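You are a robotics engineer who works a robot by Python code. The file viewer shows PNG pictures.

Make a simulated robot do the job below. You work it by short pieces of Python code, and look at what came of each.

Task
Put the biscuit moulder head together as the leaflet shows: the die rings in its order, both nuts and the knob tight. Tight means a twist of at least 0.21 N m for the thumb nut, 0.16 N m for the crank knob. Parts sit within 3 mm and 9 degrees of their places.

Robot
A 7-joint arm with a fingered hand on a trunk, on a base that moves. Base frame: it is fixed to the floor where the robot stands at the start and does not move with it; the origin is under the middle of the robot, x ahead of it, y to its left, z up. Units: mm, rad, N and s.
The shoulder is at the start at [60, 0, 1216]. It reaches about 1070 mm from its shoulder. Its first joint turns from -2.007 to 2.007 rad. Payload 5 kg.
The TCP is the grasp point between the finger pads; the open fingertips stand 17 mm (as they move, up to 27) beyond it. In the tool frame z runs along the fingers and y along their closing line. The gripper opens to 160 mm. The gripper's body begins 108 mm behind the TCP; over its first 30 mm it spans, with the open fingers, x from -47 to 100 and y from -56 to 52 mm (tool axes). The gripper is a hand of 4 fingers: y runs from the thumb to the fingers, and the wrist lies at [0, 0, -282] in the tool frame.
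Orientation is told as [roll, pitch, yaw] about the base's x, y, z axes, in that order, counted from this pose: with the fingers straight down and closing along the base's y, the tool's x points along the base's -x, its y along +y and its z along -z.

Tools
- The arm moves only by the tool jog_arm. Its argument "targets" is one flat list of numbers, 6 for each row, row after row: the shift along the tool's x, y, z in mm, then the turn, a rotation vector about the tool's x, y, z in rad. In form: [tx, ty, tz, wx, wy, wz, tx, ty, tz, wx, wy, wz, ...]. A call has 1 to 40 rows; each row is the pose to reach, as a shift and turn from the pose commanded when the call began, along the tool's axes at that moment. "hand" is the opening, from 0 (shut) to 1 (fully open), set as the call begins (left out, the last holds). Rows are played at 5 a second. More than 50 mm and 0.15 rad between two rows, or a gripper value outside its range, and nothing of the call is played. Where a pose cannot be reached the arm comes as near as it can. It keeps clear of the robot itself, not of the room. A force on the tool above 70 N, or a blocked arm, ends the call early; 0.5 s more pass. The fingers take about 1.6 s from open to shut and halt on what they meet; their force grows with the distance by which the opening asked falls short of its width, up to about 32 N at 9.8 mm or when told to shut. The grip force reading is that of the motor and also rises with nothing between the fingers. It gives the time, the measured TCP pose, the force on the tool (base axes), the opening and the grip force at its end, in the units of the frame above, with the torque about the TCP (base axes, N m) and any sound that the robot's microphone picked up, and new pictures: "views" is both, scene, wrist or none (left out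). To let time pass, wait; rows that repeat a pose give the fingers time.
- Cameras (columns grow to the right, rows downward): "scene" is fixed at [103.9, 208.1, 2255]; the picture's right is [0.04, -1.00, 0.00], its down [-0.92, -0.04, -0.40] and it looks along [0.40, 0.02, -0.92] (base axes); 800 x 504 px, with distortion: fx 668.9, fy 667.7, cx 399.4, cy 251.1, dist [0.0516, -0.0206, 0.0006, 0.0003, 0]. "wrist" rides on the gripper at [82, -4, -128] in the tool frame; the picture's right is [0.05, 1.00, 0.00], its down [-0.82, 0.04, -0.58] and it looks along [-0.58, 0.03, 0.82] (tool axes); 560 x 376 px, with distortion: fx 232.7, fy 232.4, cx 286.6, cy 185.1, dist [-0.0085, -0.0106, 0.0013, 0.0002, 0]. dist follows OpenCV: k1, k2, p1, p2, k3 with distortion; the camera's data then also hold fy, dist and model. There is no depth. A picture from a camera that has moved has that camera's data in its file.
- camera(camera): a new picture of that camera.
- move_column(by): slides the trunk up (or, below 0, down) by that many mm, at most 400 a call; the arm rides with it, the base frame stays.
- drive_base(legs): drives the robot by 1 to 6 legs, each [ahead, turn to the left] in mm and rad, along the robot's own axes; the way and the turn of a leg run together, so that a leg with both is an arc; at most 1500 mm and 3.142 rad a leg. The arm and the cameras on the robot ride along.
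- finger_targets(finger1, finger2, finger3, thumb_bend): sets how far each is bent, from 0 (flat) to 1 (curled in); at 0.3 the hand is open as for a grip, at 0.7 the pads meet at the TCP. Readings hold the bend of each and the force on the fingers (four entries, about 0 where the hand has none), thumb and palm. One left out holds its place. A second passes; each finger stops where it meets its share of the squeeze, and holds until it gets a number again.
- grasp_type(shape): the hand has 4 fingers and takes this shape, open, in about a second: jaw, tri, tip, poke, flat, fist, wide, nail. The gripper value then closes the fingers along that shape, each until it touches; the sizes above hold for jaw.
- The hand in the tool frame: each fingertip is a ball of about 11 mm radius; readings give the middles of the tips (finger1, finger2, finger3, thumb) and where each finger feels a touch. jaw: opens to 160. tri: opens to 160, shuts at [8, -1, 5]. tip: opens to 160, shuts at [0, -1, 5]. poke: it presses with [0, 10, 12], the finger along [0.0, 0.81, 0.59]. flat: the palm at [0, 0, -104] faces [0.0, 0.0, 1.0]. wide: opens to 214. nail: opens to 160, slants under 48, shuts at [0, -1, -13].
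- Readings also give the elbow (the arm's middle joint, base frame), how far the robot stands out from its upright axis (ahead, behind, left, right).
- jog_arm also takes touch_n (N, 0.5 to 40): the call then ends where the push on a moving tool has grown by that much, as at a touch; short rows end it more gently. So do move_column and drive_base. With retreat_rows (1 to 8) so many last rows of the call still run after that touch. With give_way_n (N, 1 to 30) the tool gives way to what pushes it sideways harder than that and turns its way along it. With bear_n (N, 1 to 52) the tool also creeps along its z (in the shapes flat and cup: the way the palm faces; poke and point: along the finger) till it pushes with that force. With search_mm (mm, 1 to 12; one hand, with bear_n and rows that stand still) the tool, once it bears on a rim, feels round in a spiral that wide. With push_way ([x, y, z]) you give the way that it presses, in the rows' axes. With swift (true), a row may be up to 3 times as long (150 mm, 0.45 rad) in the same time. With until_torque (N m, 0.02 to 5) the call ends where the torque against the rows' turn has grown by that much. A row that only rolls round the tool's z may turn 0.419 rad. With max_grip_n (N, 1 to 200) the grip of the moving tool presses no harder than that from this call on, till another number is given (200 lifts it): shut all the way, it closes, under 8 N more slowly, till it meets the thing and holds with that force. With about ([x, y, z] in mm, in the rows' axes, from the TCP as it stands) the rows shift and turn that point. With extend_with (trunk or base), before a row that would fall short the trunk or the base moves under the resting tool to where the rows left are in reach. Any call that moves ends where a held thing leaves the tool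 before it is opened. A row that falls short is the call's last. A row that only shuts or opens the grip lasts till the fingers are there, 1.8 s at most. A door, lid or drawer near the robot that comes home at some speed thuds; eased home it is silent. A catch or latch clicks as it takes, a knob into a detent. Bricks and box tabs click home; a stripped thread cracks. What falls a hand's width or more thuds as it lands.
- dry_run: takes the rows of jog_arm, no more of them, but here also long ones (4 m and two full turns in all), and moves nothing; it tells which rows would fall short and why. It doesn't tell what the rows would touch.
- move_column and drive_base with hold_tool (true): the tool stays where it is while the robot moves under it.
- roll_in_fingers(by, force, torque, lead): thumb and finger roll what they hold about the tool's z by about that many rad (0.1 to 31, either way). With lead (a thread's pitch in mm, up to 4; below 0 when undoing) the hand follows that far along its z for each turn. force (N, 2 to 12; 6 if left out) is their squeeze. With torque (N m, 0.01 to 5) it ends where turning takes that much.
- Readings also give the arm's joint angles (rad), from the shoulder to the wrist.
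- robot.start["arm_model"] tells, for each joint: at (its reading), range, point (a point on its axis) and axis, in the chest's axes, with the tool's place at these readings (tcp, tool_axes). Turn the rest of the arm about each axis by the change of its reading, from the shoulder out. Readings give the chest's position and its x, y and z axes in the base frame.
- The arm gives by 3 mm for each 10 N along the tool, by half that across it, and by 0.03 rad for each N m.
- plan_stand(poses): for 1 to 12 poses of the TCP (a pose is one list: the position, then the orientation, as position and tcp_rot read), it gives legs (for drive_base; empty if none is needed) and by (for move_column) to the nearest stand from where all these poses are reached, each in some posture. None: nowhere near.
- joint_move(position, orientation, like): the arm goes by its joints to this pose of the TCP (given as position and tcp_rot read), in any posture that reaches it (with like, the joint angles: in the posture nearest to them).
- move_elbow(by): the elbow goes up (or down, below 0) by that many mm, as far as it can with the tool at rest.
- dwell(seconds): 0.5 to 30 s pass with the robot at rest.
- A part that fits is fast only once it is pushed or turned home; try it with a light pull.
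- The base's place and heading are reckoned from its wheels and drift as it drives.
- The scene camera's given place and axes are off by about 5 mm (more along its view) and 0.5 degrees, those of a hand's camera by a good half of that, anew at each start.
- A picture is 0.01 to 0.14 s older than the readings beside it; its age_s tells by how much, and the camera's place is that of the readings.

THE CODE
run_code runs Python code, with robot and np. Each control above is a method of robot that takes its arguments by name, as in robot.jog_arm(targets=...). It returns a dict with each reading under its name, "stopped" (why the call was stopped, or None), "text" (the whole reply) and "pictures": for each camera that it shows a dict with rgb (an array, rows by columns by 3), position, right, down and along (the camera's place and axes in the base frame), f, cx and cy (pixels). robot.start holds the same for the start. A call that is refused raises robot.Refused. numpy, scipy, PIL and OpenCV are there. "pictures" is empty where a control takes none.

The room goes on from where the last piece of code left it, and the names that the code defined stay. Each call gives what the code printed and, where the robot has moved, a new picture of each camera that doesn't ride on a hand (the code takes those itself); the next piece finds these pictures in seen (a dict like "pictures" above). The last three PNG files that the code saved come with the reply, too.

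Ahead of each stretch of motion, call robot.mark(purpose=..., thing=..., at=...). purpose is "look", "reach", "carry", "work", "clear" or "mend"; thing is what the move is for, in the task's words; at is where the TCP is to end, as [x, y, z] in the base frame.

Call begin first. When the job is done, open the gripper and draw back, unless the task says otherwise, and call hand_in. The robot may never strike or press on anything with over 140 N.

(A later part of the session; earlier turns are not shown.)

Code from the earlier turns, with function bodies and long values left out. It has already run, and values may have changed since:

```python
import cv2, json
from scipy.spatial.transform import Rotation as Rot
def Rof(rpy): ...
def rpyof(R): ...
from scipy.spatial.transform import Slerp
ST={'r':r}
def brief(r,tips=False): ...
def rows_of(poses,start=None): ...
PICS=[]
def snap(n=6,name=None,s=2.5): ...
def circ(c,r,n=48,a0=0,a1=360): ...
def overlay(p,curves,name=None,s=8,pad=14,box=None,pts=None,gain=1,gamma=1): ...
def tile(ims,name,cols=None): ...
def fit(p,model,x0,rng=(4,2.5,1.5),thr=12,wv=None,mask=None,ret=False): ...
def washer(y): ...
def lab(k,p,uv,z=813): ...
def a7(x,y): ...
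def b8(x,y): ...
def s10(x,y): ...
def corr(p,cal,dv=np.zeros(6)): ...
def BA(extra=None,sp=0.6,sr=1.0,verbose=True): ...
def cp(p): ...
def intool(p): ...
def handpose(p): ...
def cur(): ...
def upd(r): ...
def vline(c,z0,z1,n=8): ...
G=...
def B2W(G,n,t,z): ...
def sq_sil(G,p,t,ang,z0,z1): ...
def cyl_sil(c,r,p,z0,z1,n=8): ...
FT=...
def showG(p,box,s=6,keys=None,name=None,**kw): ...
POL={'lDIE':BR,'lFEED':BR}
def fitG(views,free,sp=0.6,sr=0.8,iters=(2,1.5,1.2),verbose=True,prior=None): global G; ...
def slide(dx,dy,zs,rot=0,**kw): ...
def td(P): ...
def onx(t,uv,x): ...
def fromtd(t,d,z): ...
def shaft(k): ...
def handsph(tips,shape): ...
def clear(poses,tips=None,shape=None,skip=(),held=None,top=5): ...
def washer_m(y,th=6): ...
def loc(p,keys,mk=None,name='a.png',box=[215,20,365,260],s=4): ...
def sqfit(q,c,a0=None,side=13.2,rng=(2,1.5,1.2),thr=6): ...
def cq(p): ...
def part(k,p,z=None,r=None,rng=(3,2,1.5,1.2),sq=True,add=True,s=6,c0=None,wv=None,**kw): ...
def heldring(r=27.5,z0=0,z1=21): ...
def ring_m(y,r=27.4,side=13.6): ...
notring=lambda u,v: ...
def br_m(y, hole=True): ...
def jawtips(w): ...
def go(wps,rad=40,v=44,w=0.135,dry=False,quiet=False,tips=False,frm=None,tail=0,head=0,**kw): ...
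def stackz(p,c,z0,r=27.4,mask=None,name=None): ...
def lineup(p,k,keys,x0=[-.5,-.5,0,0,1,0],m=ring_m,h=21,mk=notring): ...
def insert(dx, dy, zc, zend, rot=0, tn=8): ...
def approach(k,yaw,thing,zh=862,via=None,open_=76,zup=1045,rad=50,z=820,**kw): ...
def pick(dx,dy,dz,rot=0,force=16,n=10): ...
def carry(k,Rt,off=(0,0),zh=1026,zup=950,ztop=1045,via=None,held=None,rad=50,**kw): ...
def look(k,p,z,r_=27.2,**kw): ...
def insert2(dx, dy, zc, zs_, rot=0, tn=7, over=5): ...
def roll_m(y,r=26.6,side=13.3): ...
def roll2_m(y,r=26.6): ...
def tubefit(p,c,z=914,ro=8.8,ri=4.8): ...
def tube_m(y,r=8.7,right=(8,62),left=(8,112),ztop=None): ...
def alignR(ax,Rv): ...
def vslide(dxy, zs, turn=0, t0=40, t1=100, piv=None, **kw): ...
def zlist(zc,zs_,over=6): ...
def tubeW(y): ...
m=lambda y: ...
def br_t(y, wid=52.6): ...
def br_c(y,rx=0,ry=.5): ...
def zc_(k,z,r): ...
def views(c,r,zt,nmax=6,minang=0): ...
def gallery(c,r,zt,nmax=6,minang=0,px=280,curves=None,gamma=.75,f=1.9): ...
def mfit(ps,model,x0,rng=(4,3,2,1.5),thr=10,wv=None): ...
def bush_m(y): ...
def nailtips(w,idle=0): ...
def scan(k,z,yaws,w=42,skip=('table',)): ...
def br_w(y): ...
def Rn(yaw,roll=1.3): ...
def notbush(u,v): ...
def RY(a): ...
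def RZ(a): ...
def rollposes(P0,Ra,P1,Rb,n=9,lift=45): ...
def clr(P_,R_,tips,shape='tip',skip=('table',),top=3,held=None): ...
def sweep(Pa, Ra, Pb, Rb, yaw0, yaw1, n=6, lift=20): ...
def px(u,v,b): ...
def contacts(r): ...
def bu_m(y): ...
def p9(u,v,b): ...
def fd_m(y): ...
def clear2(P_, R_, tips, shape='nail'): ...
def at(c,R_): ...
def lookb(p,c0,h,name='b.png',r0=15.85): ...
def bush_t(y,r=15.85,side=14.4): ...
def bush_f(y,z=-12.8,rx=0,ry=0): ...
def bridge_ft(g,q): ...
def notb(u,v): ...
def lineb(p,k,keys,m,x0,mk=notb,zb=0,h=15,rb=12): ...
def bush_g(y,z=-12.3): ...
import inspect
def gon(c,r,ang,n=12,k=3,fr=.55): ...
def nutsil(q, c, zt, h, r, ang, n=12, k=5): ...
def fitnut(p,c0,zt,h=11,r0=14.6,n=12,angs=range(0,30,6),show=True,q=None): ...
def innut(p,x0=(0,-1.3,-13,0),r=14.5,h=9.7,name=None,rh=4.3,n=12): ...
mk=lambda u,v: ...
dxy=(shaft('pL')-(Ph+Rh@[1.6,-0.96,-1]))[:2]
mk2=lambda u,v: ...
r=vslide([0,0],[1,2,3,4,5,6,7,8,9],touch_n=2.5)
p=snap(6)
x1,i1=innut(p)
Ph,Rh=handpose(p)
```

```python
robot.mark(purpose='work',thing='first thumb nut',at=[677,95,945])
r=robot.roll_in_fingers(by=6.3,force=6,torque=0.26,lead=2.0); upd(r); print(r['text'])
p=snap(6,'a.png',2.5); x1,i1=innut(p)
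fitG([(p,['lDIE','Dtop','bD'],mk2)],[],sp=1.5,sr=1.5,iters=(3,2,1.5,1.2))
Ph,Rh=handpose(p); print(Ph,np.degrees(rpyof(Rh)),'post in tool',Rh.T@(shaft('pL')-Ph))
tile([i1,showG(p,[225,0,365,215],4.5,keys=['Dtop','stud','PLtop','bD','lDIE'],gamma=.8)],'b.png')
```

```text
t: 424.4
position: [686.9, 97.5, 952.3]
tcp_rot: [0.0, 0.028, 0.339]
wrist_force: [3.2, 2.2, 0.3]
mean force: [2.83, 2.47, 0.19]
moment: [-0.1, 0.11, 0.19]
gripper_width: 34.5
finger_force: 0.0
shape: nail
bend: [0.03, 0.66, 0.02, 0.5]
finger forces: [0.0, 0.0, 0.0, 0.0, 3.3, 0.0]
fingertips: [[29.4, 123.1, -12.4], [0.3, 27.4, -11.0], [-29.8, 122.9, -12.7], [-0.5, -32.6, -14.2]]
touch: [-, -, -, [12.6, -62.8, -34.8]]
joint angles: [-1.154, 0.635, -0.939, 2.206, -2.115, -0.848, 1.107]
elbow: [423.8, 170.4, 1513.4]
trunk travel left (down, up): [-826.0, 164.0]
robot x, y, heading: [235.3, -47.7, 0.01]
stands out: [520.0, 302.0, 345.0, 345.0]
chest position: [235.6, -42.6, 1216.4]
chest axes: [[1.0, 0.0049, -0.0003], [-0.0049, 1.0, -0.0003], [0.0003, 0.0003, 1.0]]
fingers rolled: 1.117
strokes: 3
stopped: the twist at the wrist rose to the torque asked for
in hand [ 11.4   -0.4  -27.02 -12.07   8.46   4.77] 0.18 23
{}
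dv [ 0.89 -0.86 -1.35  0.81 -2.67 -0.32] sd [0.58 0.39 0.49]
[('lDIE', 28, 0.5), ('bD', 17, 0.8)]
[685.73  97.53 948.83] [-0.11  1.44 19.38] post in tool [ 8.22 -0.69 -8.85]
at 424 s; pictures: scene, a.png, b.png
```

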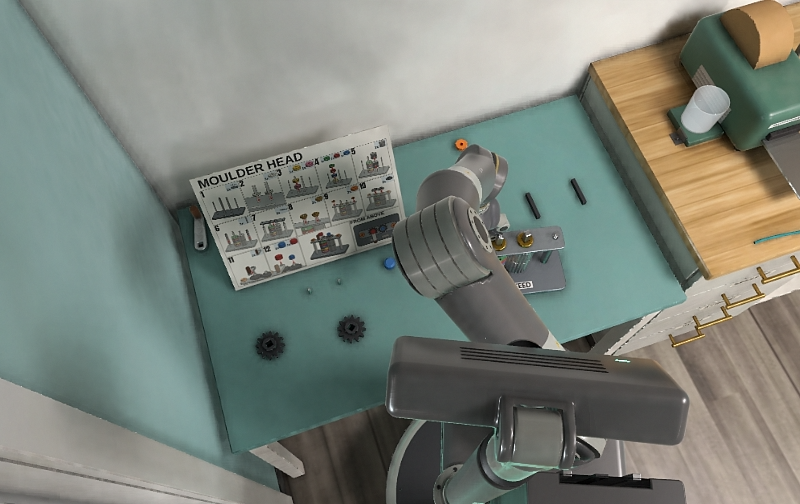

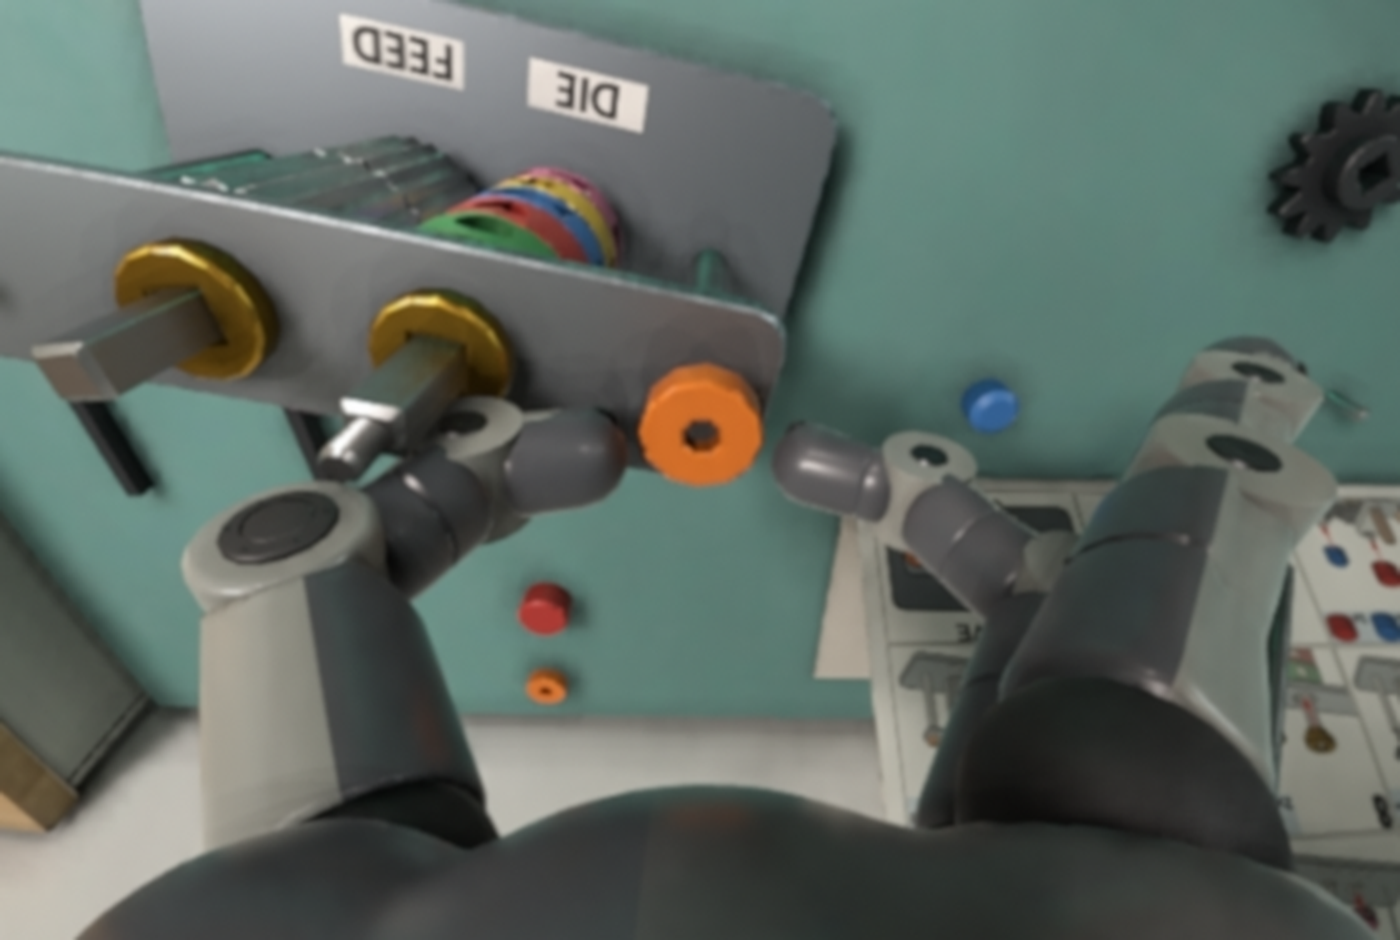

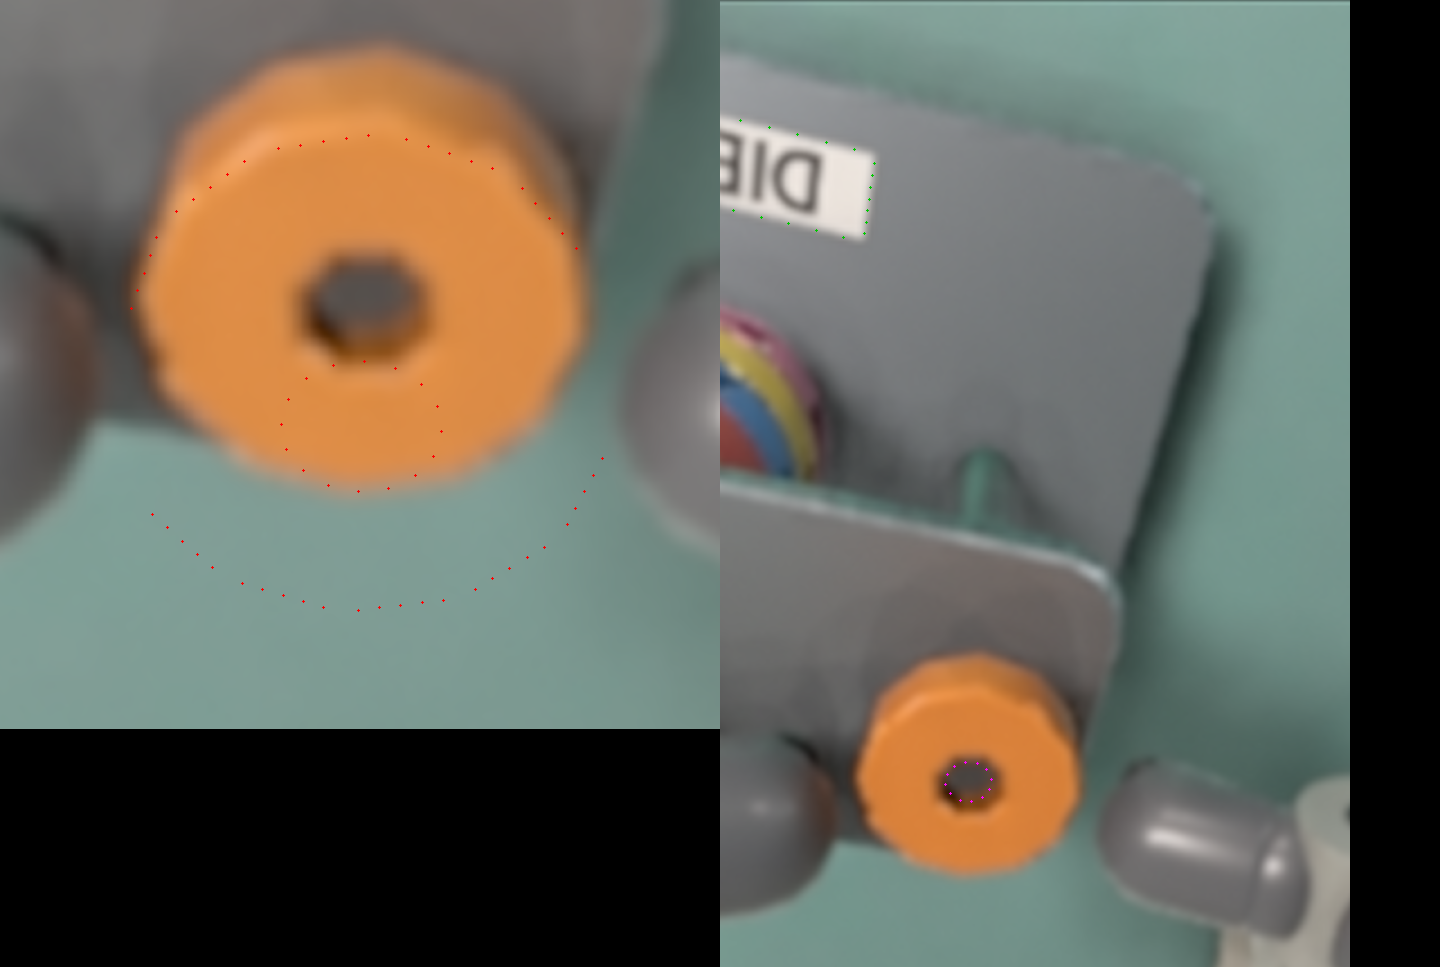

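```python
ST['cR']=Rof(ST['r']['tcp_rot'])
p=PICS[-1]
fitG([(p,['lDIE','lFEED','bD','bF'],None)],[],sp=1.5,sr=1.5,iters=(3,2,1.5,1.2))
Ph,Rh=handpose(p); print(Ph,np.degrees(rpyof(Rh)),'post in tool',Rh.T@(shaft('pL')-Ph))
def nutpost(p,k,z0=959,angs=(0,10,20),r=14.5):
    # nut centred on the post: fit top height and flats' angle, small xy freedom
    q=cq(p); c=shaft(k)[:2]; best=[]
    for a0 in angs:
      for zz in (z0-2,z0,z0+2):
        X,T=gon([c[0],c[1],zz],r,a0,12,5,.7); N=np.c_[T[:,1],-T[:,0]]; v=q['position'][:2]-X[:,:2]; cs=(v*N).sum(1)/np.linalg.norm(v,axis=1); near=cs>0; keep=np.abs(cs)>.4
        sd=np.array([-v[0,1],v[0,0]])/np.linalg.norm(v[0])
        def m(y):
            cc=c+sd*y[2]; X,T=gon([cc[0],cc[1],y[0]],y[3],y[1],12,5,.7); X[near,2]-=9.0; return X[keep],T[keep]
        x,res,n=fit(q,m,[zz,a0,0,r],rng=(3,2,1.5,1.2),thr=8,wv=np.array([1,0,-1.])); best.append((res+.01*(len(X[keep])-n),x,m,n))
    best.sort(key=lambda a:a[0]); print('top z, flats, side, r:',[(round(b[0],2),np.round(b[1],1).tolist(),int(b[3])) for b in best[:3]])
    return best[0][1],overlay(q,[best[0][2](best[0][1])[0],FT['PLtop' if k=='pL' else 'PRtop'](G,q)[0]],None,8,pad=10,gamma=.8)
a=nutpost(PICS[-2],'pL',959.5); b=nutpost(PICS[-1],'pL',959)
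tile([a[1],b[1]],'b.png'); showG(p,[0,0,360,200],4,keys=['lDIE','lFEED','bD','bF','Dtop','Ftop','stud','plate'],name='a.png')
```

```text
{}
dv [ 0.11  0.12 -1.54 -2.53 -6.04 -3.32] sd [0.36 0.33 0.19]
[('lDIE', 28, 0.4), ('lFEED', 28, 0.9), ('bD', 19, 0.8), ('bF', 29, 0.7)]
[685.47  97.85 948.81] [-0.35  1.32 19.2 ] post in tool [ 8.06 -1.14 -8.89]
top z, flats, side, r: [(np.float64(0.1), [959.1, 11.3, -0.4, 14.3], 44), (np.float64(0.1), [959.1, 11.5, -0.4, 14.3], 39), (np.float64(0.1), [959.1, 11.4, -0.4, 14.3], 39)]
top z, flats, side, r: [(np.float64(0.1), [958.4, 2.7, -0.6, 14.6], 44), (np.float64(0.1), [958.4, 2.8, -0.6, 14.6], 44), (np.float64(0.1), [958.5, 31.4, -0.6, 14.6], 40)]
at 424 s; pictures: b.png, a.png
```

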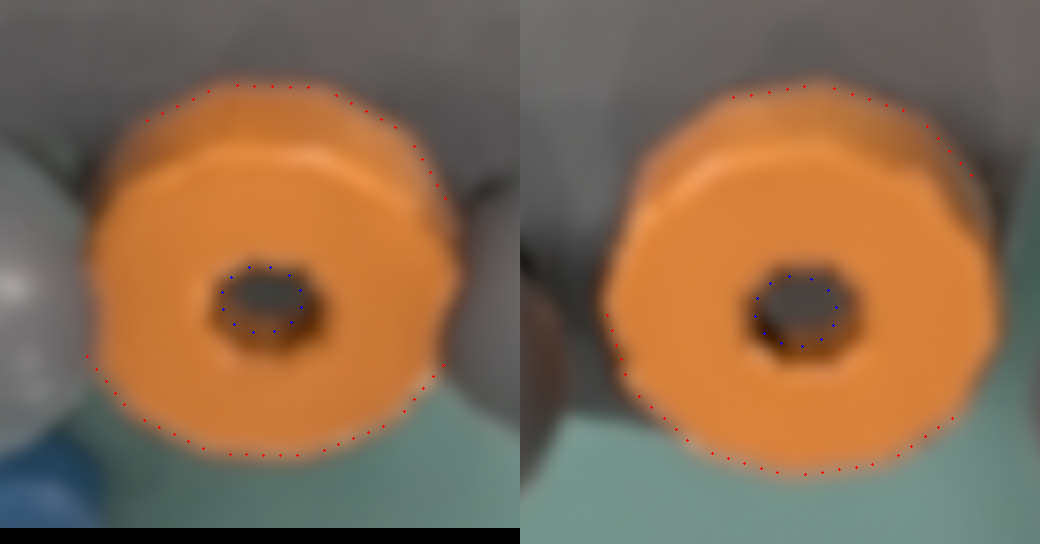

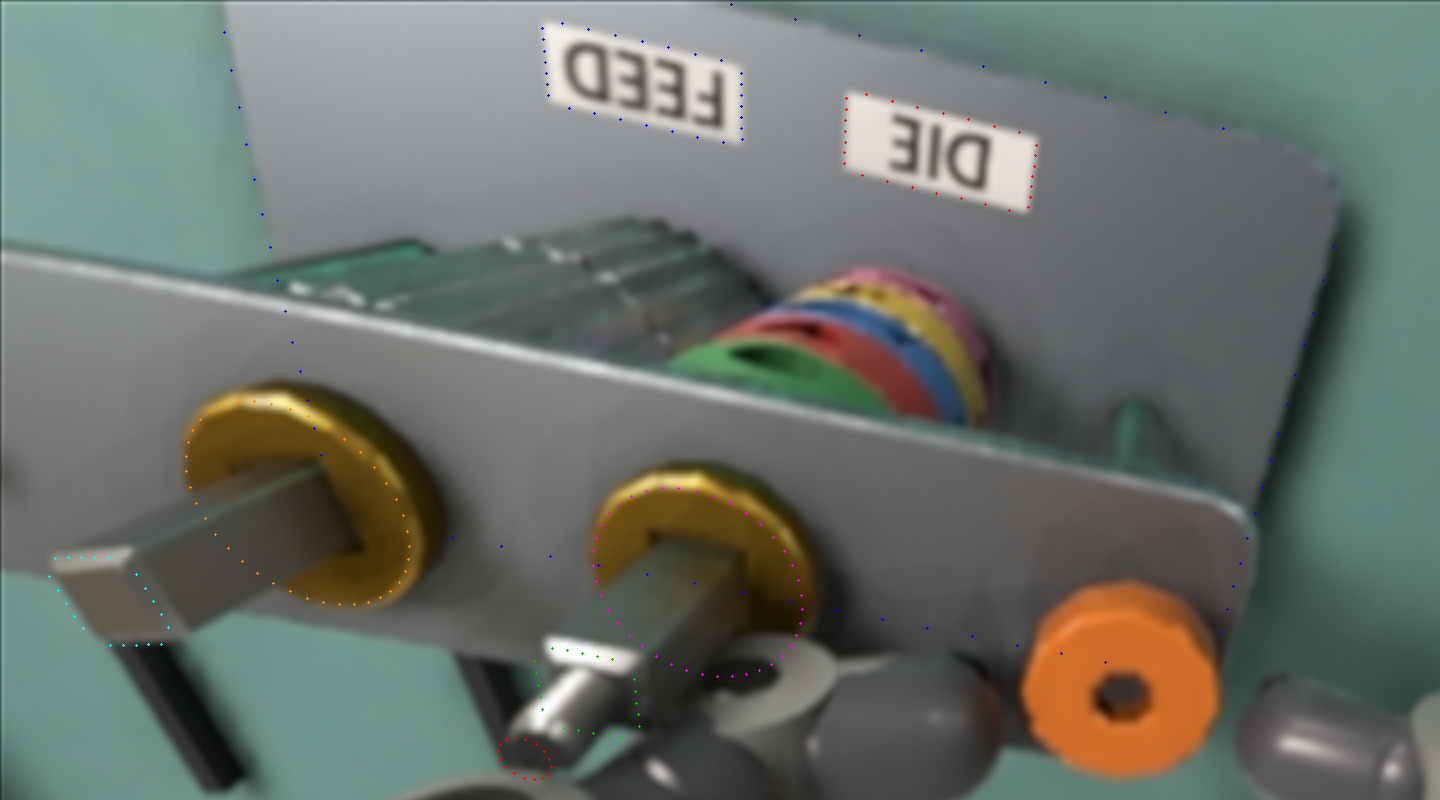

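```python
P,R=cur(); dcam=P-Ph; Cn=shaft('pL')[:2]+dcam[:2]
Rg=Rn(124,0.7); Pt=np.r_[Cn-(Rg@[0,-1.3,0])[:2],946.6]
poses=[]; n=14; sl=Slerp([0,1],Rot.from_matrix([R,Rg])); o0=R.T@(np.r_[Cn,P[2]]-P); o1=np.array([0,-1.3,0])
wts=np.r_[.5,np.ones(n-3),.8,.4]; ss=np.cumsum(wts)/wts.sum()
for s in ss:
    Rs=sl([s])[0].as_matrix(); u=np.clip((s-.15)/.6,0,1); o=o0*(1-u)+o1*u
    poses.append((np.r_[Cn-(Rs@o)[:2],P[2]+(Pt[2]-P[2])*np.clip((s-.4)/.6,0,1)],Rs))
rows=rows_of(poses); print(robot.dry_run(targets=rows)['text'], np.max(np.diff(ss))*np.radians(105))
robot.mark(purpose='mend',thing='first thumb nut',at=[float(v) for v in Pt])
r=robot.jog_arm(targets=rows); ST['cR']=Rg; upd(r); brief(r,True)
def locate(k,keys,mk=None,z0=None,name='b.png'):
    p=snap(6); fitG([(p,keys,mk)],[],sp=1.5,sr=1.5,iters=(3,2,1.5,1.2),verbose=False)
    Ph,Rh=handpose(p); d=Rh.T@(shaft(k)-Ph); print('hand',np.round(Ph,1),np.round(np.degrees(rpyof(Rh)),1),'post in tool',np.round(d,1))
    x,im=nutpost(p,k,z0); tile([im,showG(p,[170,0,410,230],3,keys=keys+['Dtop','stud'],gamma=.8)],name); return d,x
d,x=locate('pL',['lDIE','bD','Dtop'],lambda u,v:v<150,958)
```

```text
every row is in reach
fingertips at the last pose, as now bent (base frame): [[590.0, 0.0, 959.0], [652.0, 77.0, 956.0], [557.0, 49.0, 959.0], [702.0, 111.0, 958.0]] 0.14429887516488568
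t 427.7 P [675.4, 93.4, 945.1] rpy [  0.6   0.1 124. ] F [-0.1, 0.0, -0.7] M [0.0, 0.02, -0.01] w 33.7 gf 0.1 q [-0.89  0.48 -0.61  2.25 -2.46 -0.64 -0.55] chestz 1216.4 ['touch: [-, [-3.7, 21.6, -0.6], -, -]', "joints allow a turn about the tool's z of: [3.84, -2.793]"]
   tips [[29.7, 122.0, -12.4], [-0.1, 27.0, -11.6], [-29.1, 122.5, -12.9], [0.2, -29.4, -14.3]] ff [0.0, 0.5, 0.0, 0.0, 0.2, 0.1] bend [0.03, 0.66, 0.02, 0.51]
hand [674.5  94.2 941.8] [  1.1  -0.3 124. ] post in tool [  2.1  -3.  -16.1]
numpy/_core/fromnumeric.py:3860: RuntimeWarning: Mean of empty slice.
  return _methods._mean(a, axis=axis, dtype=dtype,
numpy/_core/_methods.py:144: RuntimeWarning: invalid value encountered in scalar divide
  ret = ret.dtype.type(ret / rcount)
top z, flats, side, r: [(np.float64(0.04), [960.3, 1.9, -1.0, 14.0], 47), (np.float64(0.05), [960.3, 0.8, -0.9, 14.1], 45), (np.float64(0.06), [960.3, 0.8, -0.9, 14.1], 45)]
at 428 s; pictures: scene, b.png
```

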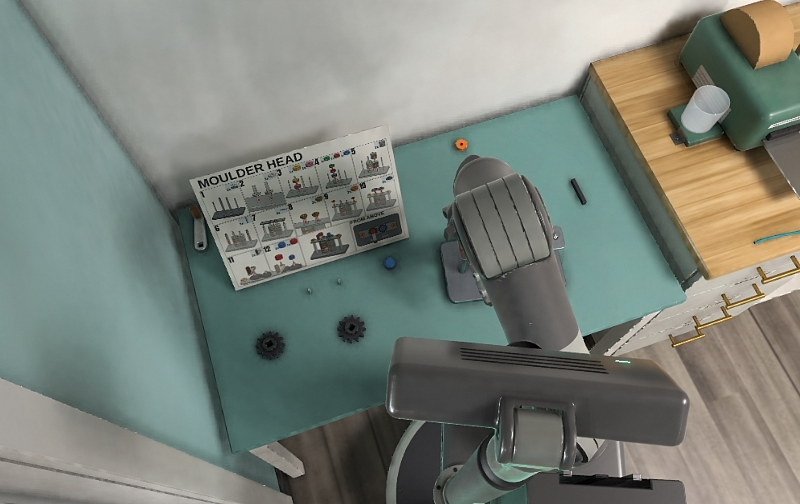

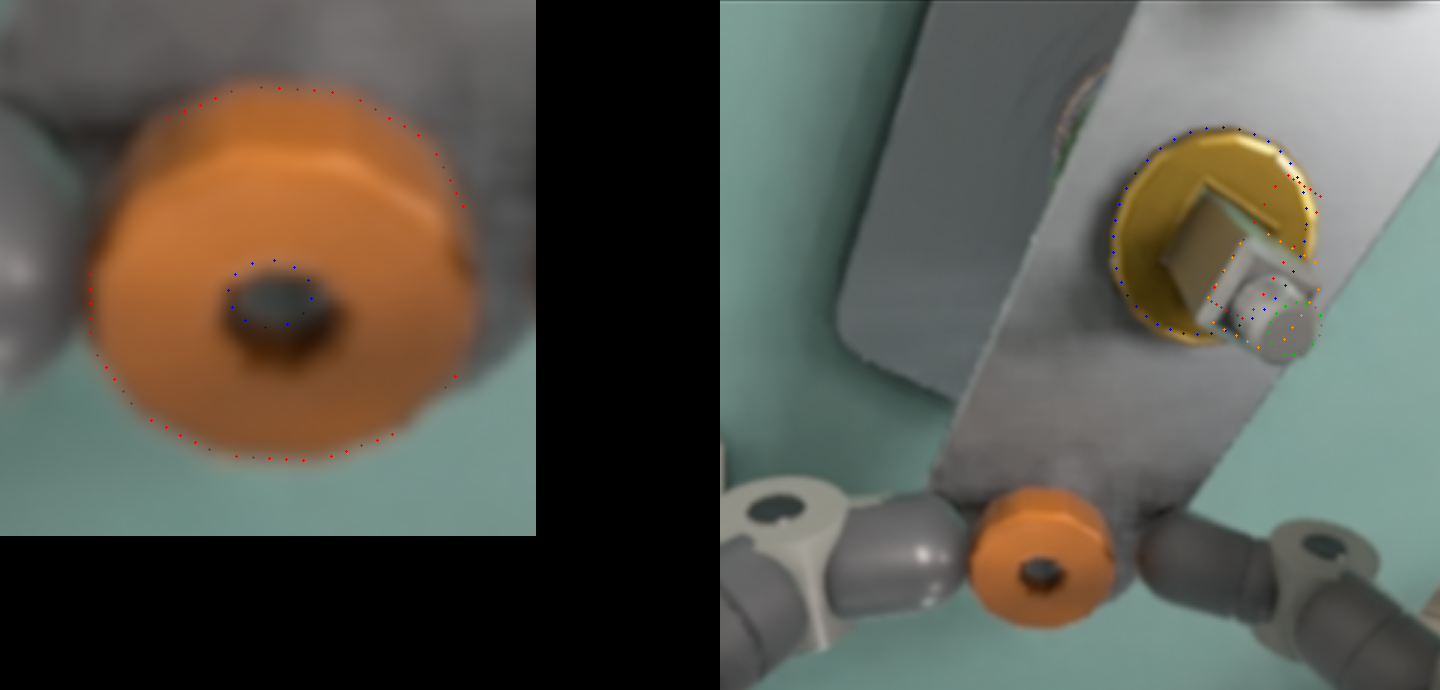

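```python
xn,_=innut(PICS[-1],(2,-3,-17,0)); 
def twist(angs,about=None,dz=0,**kw):
    rows=[]
    for a in angs: rows+=[0,0,dz*a/angs[-1] if angs[-1] else 0,0,0,a]
    if about is not None: kw['about']=[float(v) for v in about]
    R0=ST['cR']; Rm=Rof(ST['r']['tcp_rot'])
    r=robot.jog_arm(targets=[float(v) for v in rows],**kw)
    a=angs[-1] if not r['stopped'] else Rot.from_matrix(Rm.T@Rof(r['tcp_rot'])).as_rotvec()[2]
    ST['cR']=R0@Rot.from_rotvec([0,0,a]).as_matrix(); upd(r); return r,a
robot.mark(purpose='work',thing='first thumb nut',at=[677,95,945])
try:
    r,a=twist([0,.2,.55,.9,1.22,1.42],about=[xn[0],xn[1],0],hand=0,max_grip_n=6,until_torque=0.12); brief(r,True); contacts(r); print(a)
except robot.Refused as e: print('refused',e)
p=snap(6); x1,i1=innut(p,(xn[0],xn[1],-16.5,0),name='b.png')
```

```text
in hand [  0.35  -2.2  -16.1    2.35   8.88   4.47] 0.12 65
t 429.9 P [676.4, 95.4, 944.6] rpy [ 0.2  0.6 42.2] F [0.6, 0.9, 0.9] M [-0.02, 0.02, 0.03] w 23.2 gf 6.0 q [-1.12  0.6  -0.88  2.25 -2.15 -0.76  0.69] chestz 1216.4 ['touch: [-, [0.3, 12.9, -12.1], -, [0.4, -17.0, -12.8]]', "joints allow a turn about the tool's z of: [2.443, -4.189]"]
   tips [[30.2, 95.9, 4.3], [0.3, 20.8, -12.4], [-30.1, 98.7, 3.4], [-0.2, -27.2, -14.6]] ff [0.0, 5.6, 0.1, 0.0, 6.0, 0.0] bend [0.25, 0.7, 0.23, 0.53]
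  finger 1 offset [ 5.31 -5.85 -0.33] down deg 2 at [667.63 104.8  956.75]
  finger 3 offset [-7.32  7.14 -1.75] down deg 10 at [687.66  82.59 957.34]
1.42
in hand [  1.73  -1.1  -18.22  -0.73   8.19   4.21] 0.19 63
at 430 s; pictures: scene, b.png
```

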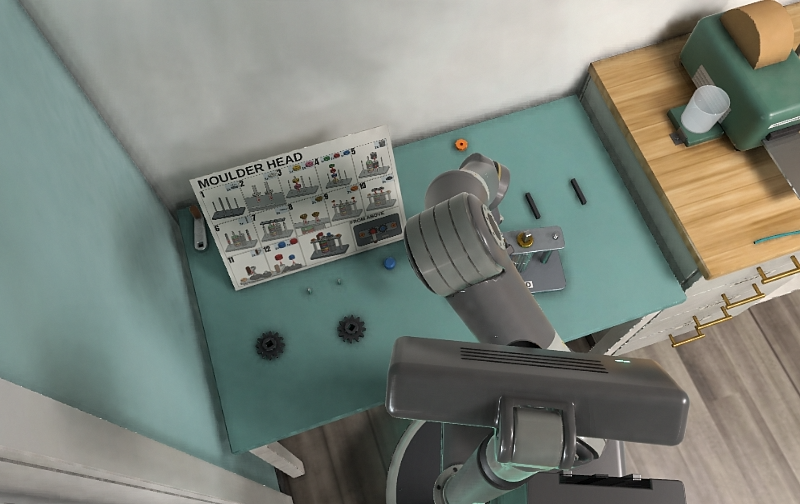

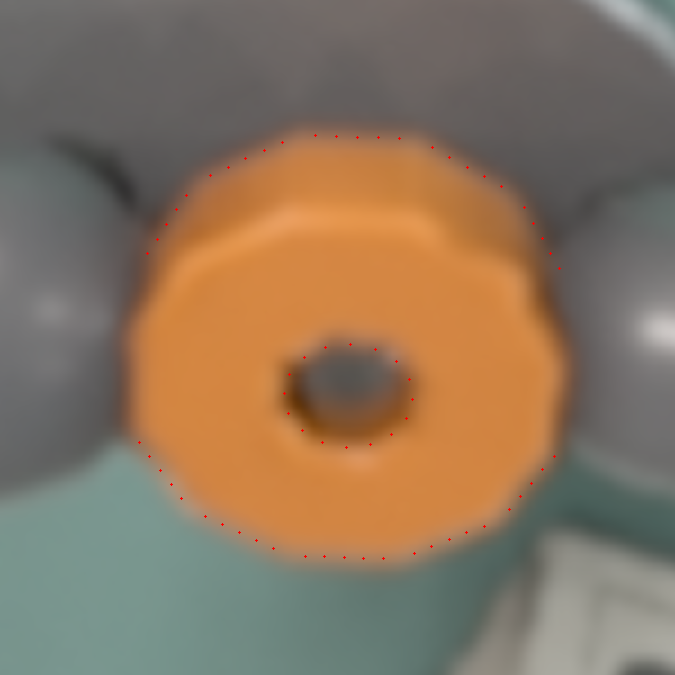

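```python
def nutxy(x,ztop):
    zt=ST['r']['position'][2]-ztop; cam=intool(PICS[-1])['position']; X=np.array(x[:3]); return (cam+(X-cam)*(zt-cam[2])/(X[2]-cam[2]))
def back(n,th=np.pi/2,w=34,dz=0,tgt=(0,-1.6)):
    c,s=np.cos(th),np.sin(th); Rm=np.array([[c,-s],[s,c]])   # tool turns by -th: a fixed point turns by +th in tool axes
    a=np.linalg.solve(np.eye(2)-Rm,np.array(tgt)-Rm@np.array(n[:2]))
    angs=-th*np.array([0,.15,.4,.65,.88,1])
    try: return twist(angs,about=[a[0],a[1],0],dz=dz,hand=w/160)
    except robot.Refused as e:
        print('refused',e); return twist(angs,about=[a[0],a[1],0],hand=w/160)
ztop=961.2; ims=[]; n=nutxy(x1,ztop)
for i in range(3):
    dz=float(np.clip(ST['r']['position'][2]-945.8,-1.5,1.5))
    r,a=back(n,dz=dz); print('back',r['position'],np.round(np.degrees(r['tcp_rot']),1),r['wrist_force'],r['stopped'],r.get('touch'))
    p=snap(3); x1,_=innut(p,(0,-1.6,r['position'][2]-ztop,0)); n=nutxy(x1,ztop)
    if r['stopped'] or np.linalg.norm(n[:2]-[0,-1.6])>3.5: break
    r,a=twist(np.pi/2*np.array([0,.15,.4,.65,.88,1]),about=[n[0],n[1],0],hand=0,max_grip_n=6,until_torque=0.12)
    print('turn',round(a,2),r['position'],np.round(np.degrees(r['tcp_rot']),1),r['wrist_force'],r['moment'],r['gripper_width'],r['stopped']); contacts(r)
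    ztop-=0.4
    p=snap(4); x1,im=innut(p,(n[0],n[1],r['position'][2]-ztop,0)); n=nutxy(x1,ztop); ims.append(im)
    if r['stopped']: break
tile([cv2.resize(i,None,fx=.8,fy=.8) for i in ims],'b.png')
```

```text
back [675.2, 94.6, 944.9] [  0.5  -0.1 132.9] [-0.4, -0.1, -0.2] None None
in hand [  0.72  -1.1  -14.33   0.1    8.97   4.69] 0.14 60
turn 1.57 [678.5, 96.4, 945.9] [ 0.1  0.5 42.1] [-1.2, 1.1, 1.2] [0.01, -0.04, 0.03] 24.5 None
  finger 1 offset [ 5.16 -5.72  0.39] down deg -3 at [669.21 106.85 958.51]
  finger 3 offset [-7.74  7.83  0.11] down deg -1 at [688.99  85.1  960.48]
in hand [  3.66   0.15 -17.39  -1.59   7.67   4.25] 0.17 64
back [677.0, 92.6, 945.5] [  0.6  -0.2 132.8] [0.7, 0.4, 0.8] None None
in hand [  0.97  -1.91 -15.15  -0.7    8.39   4.46] 0.12 61
turn 1.57 [677.6, 95.2, 945.8] [ 0.3  0.5 42.3] [-1.9, -0.4, -0.1] [0.04, -0.02, 0.0] 23.6 None
  finger 1 offset [ 6.4  -5.54  0.35] down deg -2 at [669.54 104.82 958.26]
  finger 3 offset [-7.97  8.02  0.26] down deg -1 at [687.59  83.51 959.63]
in hand [  2.79  -0.65 -17.46  -2.53   7.88   4.26] 0.2 64
back [677.5, 94.1, 944.1] [  0.5  -0.2 132.5] [-0.3, -0.1, -0.1] None None
in hand [ -0.04  -0.67 -14.37  -2.21   8.93   4.58] 0.17 63
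turn 1.57 [677.9, 94.4, 945.1] [ 0.5  0.5 42.1] [-2.9, 2.5, 0.3] [0.02, -0.01, 0.02] 23.9 None
  finger 1 offset [ 5.49 -6.23  0.33] down deg -2 at [668.72 104.86 956.21]
  finger 3 offset [-9.28  8.05  0.61] down deg -3 at [686.4   83.34 958.5 ]
in hand [  2.42   0.   -17.34  -4.2    7.96   4.23] 0.2 63
at 444 s; pictures: scene, b.png
```

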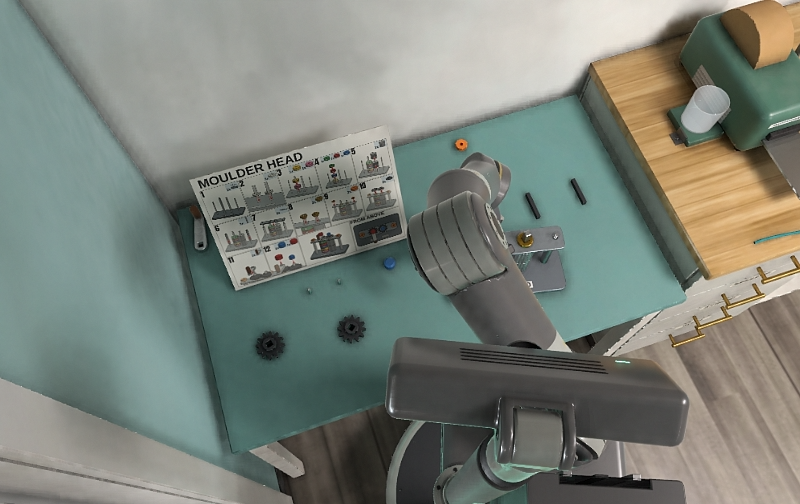

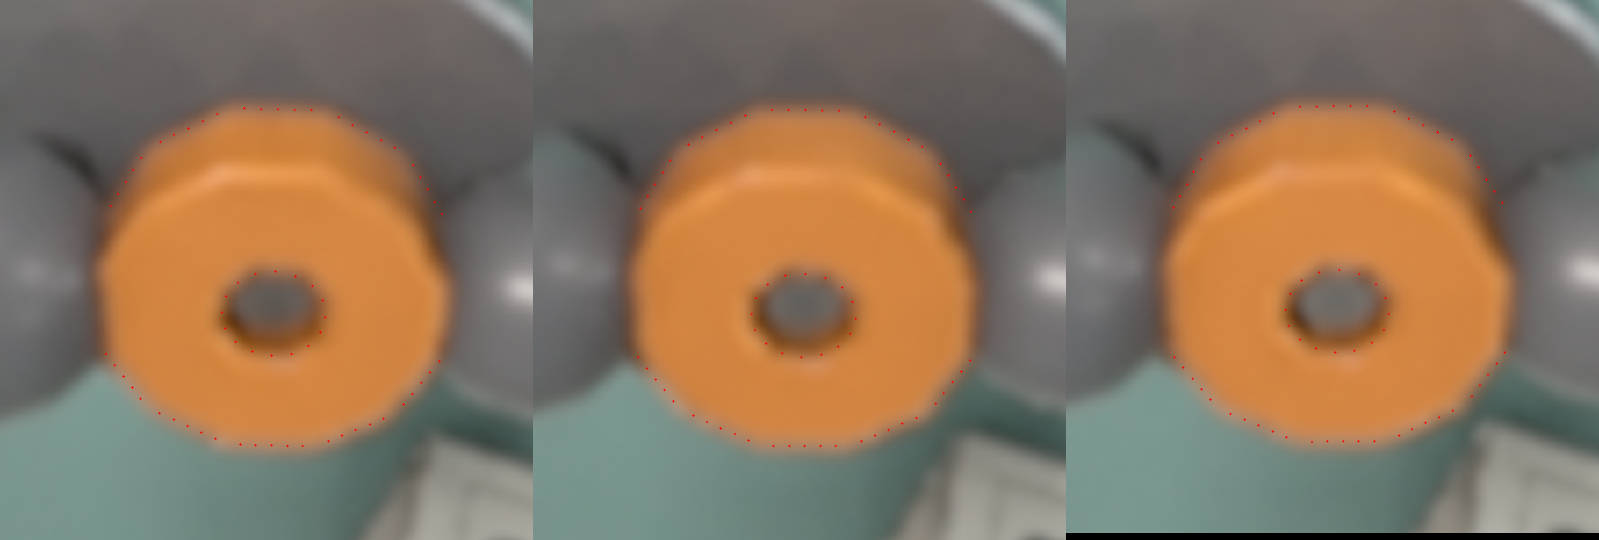

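```python
idx=[i for i in range(len(PICS)-8,len(PICS)) if abs(np.degrees(PICS[i]['r']['tcp_rot'][2])-42)<3]; print(idx)
for i in idx:
    p=PICS[i]; fitG([(p,['lDIE','lFEED','bD','plate'],lambda u,v:v<150)],[],sp=1.5,sr=1.5,iters=(3,2,1.5,1.2),verbose=False); print(np.round(handpose(p)[0],1),p['r']['position']); x,im=nutpost(p,'pL',958,angs=(12,))
showG(p,[60,0,420,230],3.5,keys=['lDIE','lFEED','bD','plate','Dtop','stud','PLtop','bridge'],gamma=.8,name='a.png')
tile([overlay(intool(PICS[i]),[np.zeros((1,3))],None,16,box=[266,170,296,200],gamma=.8) for i in idx],'b.png')
```

```text
[131, 133, 135, 137]
[677.1  95.5 943.5] [676.4, 95.4, 944.6]
top z, flats, side, r: [(np.float64(0.1), [959.6, 12.3, -0.6, 14.6], 40), (np.float64(0.1), [959.6, 12.3, -0.6, 14.5], 40), (np.float64(0.1), [959.6, 12.2, -0.6, 14.5], 40)]
[678.6  95.7 945. ] [678.5, 96.4, 945.9]
top z, flats, side, r: [(np.float64(0.09), [959.4, 13.1, -1.1, 14.6], 40), (np.float64(0.09), [959.4, 13.2, -1.1, 14.6], 40), (np.float64(0.09), [959.4, 12.8, -1.1, 14.6], 40)]
[677.9  95.6 944.1] [677.6, 95.2, 945.8]
top z, flats, side, r: [(np.float64(0.02), [958.9, 14.7, -0.7, 14.6], 40), (np.float64(0.08), [958.9, 14.6, -0.7, 14.6], 40), (np.float64(0.08), [958.9, 14.6, -0.7, 14.6], 40)]
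[678.2  95.5 943.5] [677.9, 94.4, 945.1]
top z, flats, side, r: [(np.float64(0.1), [959.0, 16.0, -1.0, 14.5], 40), (np.float64(0.11), [959.0, 16.1, -1.0, 14.5], 40), (np.float64(0.11), [959.0, 16.1, -1.0, 14.5], 40)]
at 444 s; pictures: a.png, b.png
```

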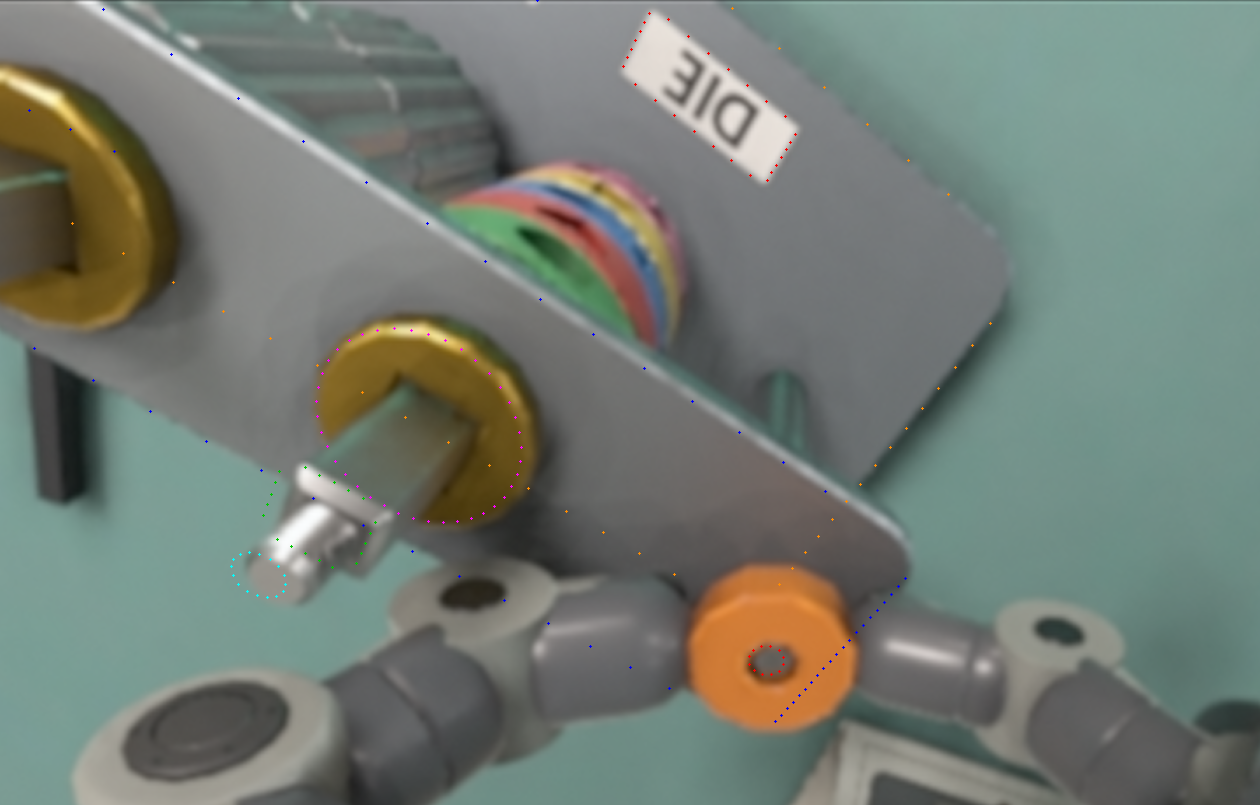

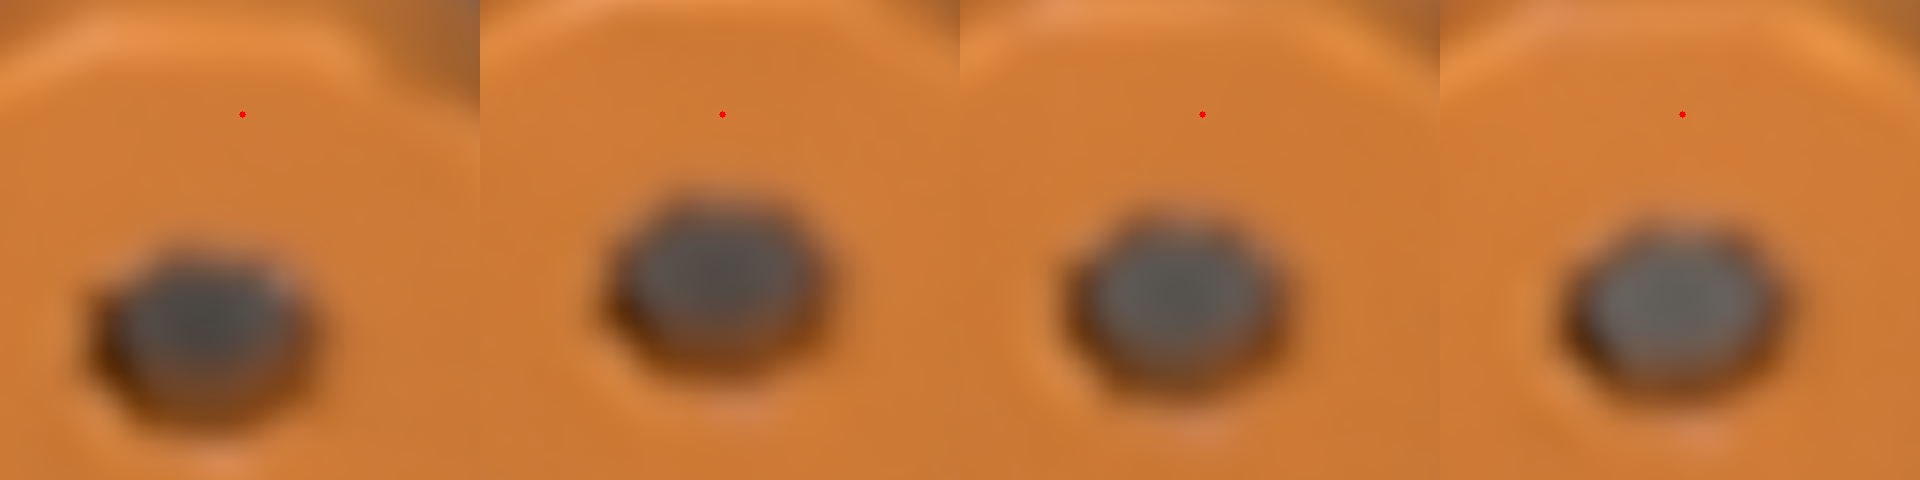

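```python
import io,contextlib
def rundown(N,zhand,zlow,grip=6,tq=0.12,th=np.pi/2,w=34,fitf=None,adv=0.31):
    global n,ztop
    ims=[]; fitf=fitf or innut
    for i in range(N):
        dz=float(np.clip(ST['r']['position'][2]-zhand,-1.5,1.5))
        r,a=back(n,th=th,dz=dz,w=w); s='back %s %.1f %s'%(r['position'],np.degrees(r['tcp_rot'][2]),r['wrist_force'])
        with contextlib.redirect_stdout(io.StringIO()): p=snap(2); x1,_=fitf(p,(0,-1.6,r['position'][2]-ztop,0))
        n=nutxy(x1,ztop); PICS.pop()
        if r['stopped'] or np.linalg.norm(n[:2]-[0,-1.6])>3.5: print(s,r['stopped'],n); break
        r,a=twist(th*np.array([0,.15,.4,.65,.88,1]),about=[n[0],n[1],0],hand=0,max_grip_n=grip,until_torque=tq)
        ztop=max(ztop-adv*a/(np.pi/2),zlow)
        with contextlib.redirect_stdout(io.StringIO()): p=snap(3); x1,im=fitf(p,(n[0],n[1],r['position'][2]-ztop,0))
        print(s,np.round(n[:2],1),'| turn',round(a,2),r['position'],np.round(np.degrees(r['tcp_rot']),1),r['wrist_force'],r['moment'][2],r['gripper_width'],np.round(x1[:4],1),r['stopped'])
        n=nutxy(x1,ztop); ims.append(im)
        if r['stopped']: contacts(r); break
    tile([cv2.resize(i,None,fx=.55,fy=.55) for i in ims],'b.png',4); return r
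ztop=960.6
r=rundown(8,945.6,956.8)
```

```text
back [677.7, 94.1, 946.1] 132.9 [0.3, -0.3, 0.3] [ 1.1 -0.7] | turn 1.57 [676.8, 94.7, 944.7] [ 0.2  0.3 42.1] [-2.6, 2.0, 0.0] 0.03 24.4 [  1.9  -0.2 -16.9  -5. ] None
back [677.0, 92.0, 947.0] 132.5 [-0.1, 0.1, 0.5] [ 0.4 -1.9] | turn 1.57 [676.5, 93.1, 946.1] [ 0.1  0.4 41.9] [-2.5, 1.2, -0.1] 0.04 24.5 [  0.9   0.4 -14.7  -4.5] None
back [675.0, 93.2, 945.4] 132.7 [-0.9, 0.5, 0.1] [ 2.4 -2.1] | turn 1.57 [677.1, 95.7, 947.0] [ 0.2  0.2 41.9] [-3.9, -1.1, -0.6] 0.03 22.8 [  2.7  -0.7 -14.4  -4.9] None
back [678.7, 94.3, 945.1] 132.9 [-0.6, 0.4, 0.4] [ 1.2 -0.2] | turn 1.57 [679.0, 94.7, 946.6] [ 0.2  0.3 42.1] [-3.4, 1.1, -0.3] 0.03 24.1 [  2.8   0.5 -16.   -6.1] None
back [676.6, 93.3, 945.1] 132.3 [0.5, 0.6, 0.4] [ 0.3 -1.1] | turn 1.57 [677.2, 94.7, 945.5] [ 0.1  0.4 42.3] [-0.8, 1.3, 1.7] 0.0 24.5 [  2.5  -0.2 -17.   -5.9] None
back [676.5, 93.8, 943.9] 132.6 [-1.1, -0.6, -0.9] [ 1.2 -1.1] | turn 1.57 [678.0, 94.2, 944.0] [ 0.   0.5 42.2] [-2.8, 0.9, 0.8] 0.02 24.6 [  1.7   0.1 -16.   -3.1] None
back [675.9, 91.8, 945.0] 132.6 [-0.5, 0.2, -0.1] [ 1.1 -2. ] | turn 1.57 [677.2, 95.4, 944.9] [ 0.1  0.3 41.9] [-1.5, -2.7, 0.0] 0.02 24.4 [  2.2  -0.8 -13.9  -3.7] None
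back [676.3, 93.0, 946.1] 133.0 [-0.8, 0.2, 0.2] [ 1.2 -1.4] | turn 1.57 [677.3, 95.1, 946.0] [ 0.3  0.5 42.3] [-1.0, 3.5, 1.2] 0.03 23.3 [  1.7  -0.4 -13.   -4.2] None
at 482 s; pictures: scene, b.png
```

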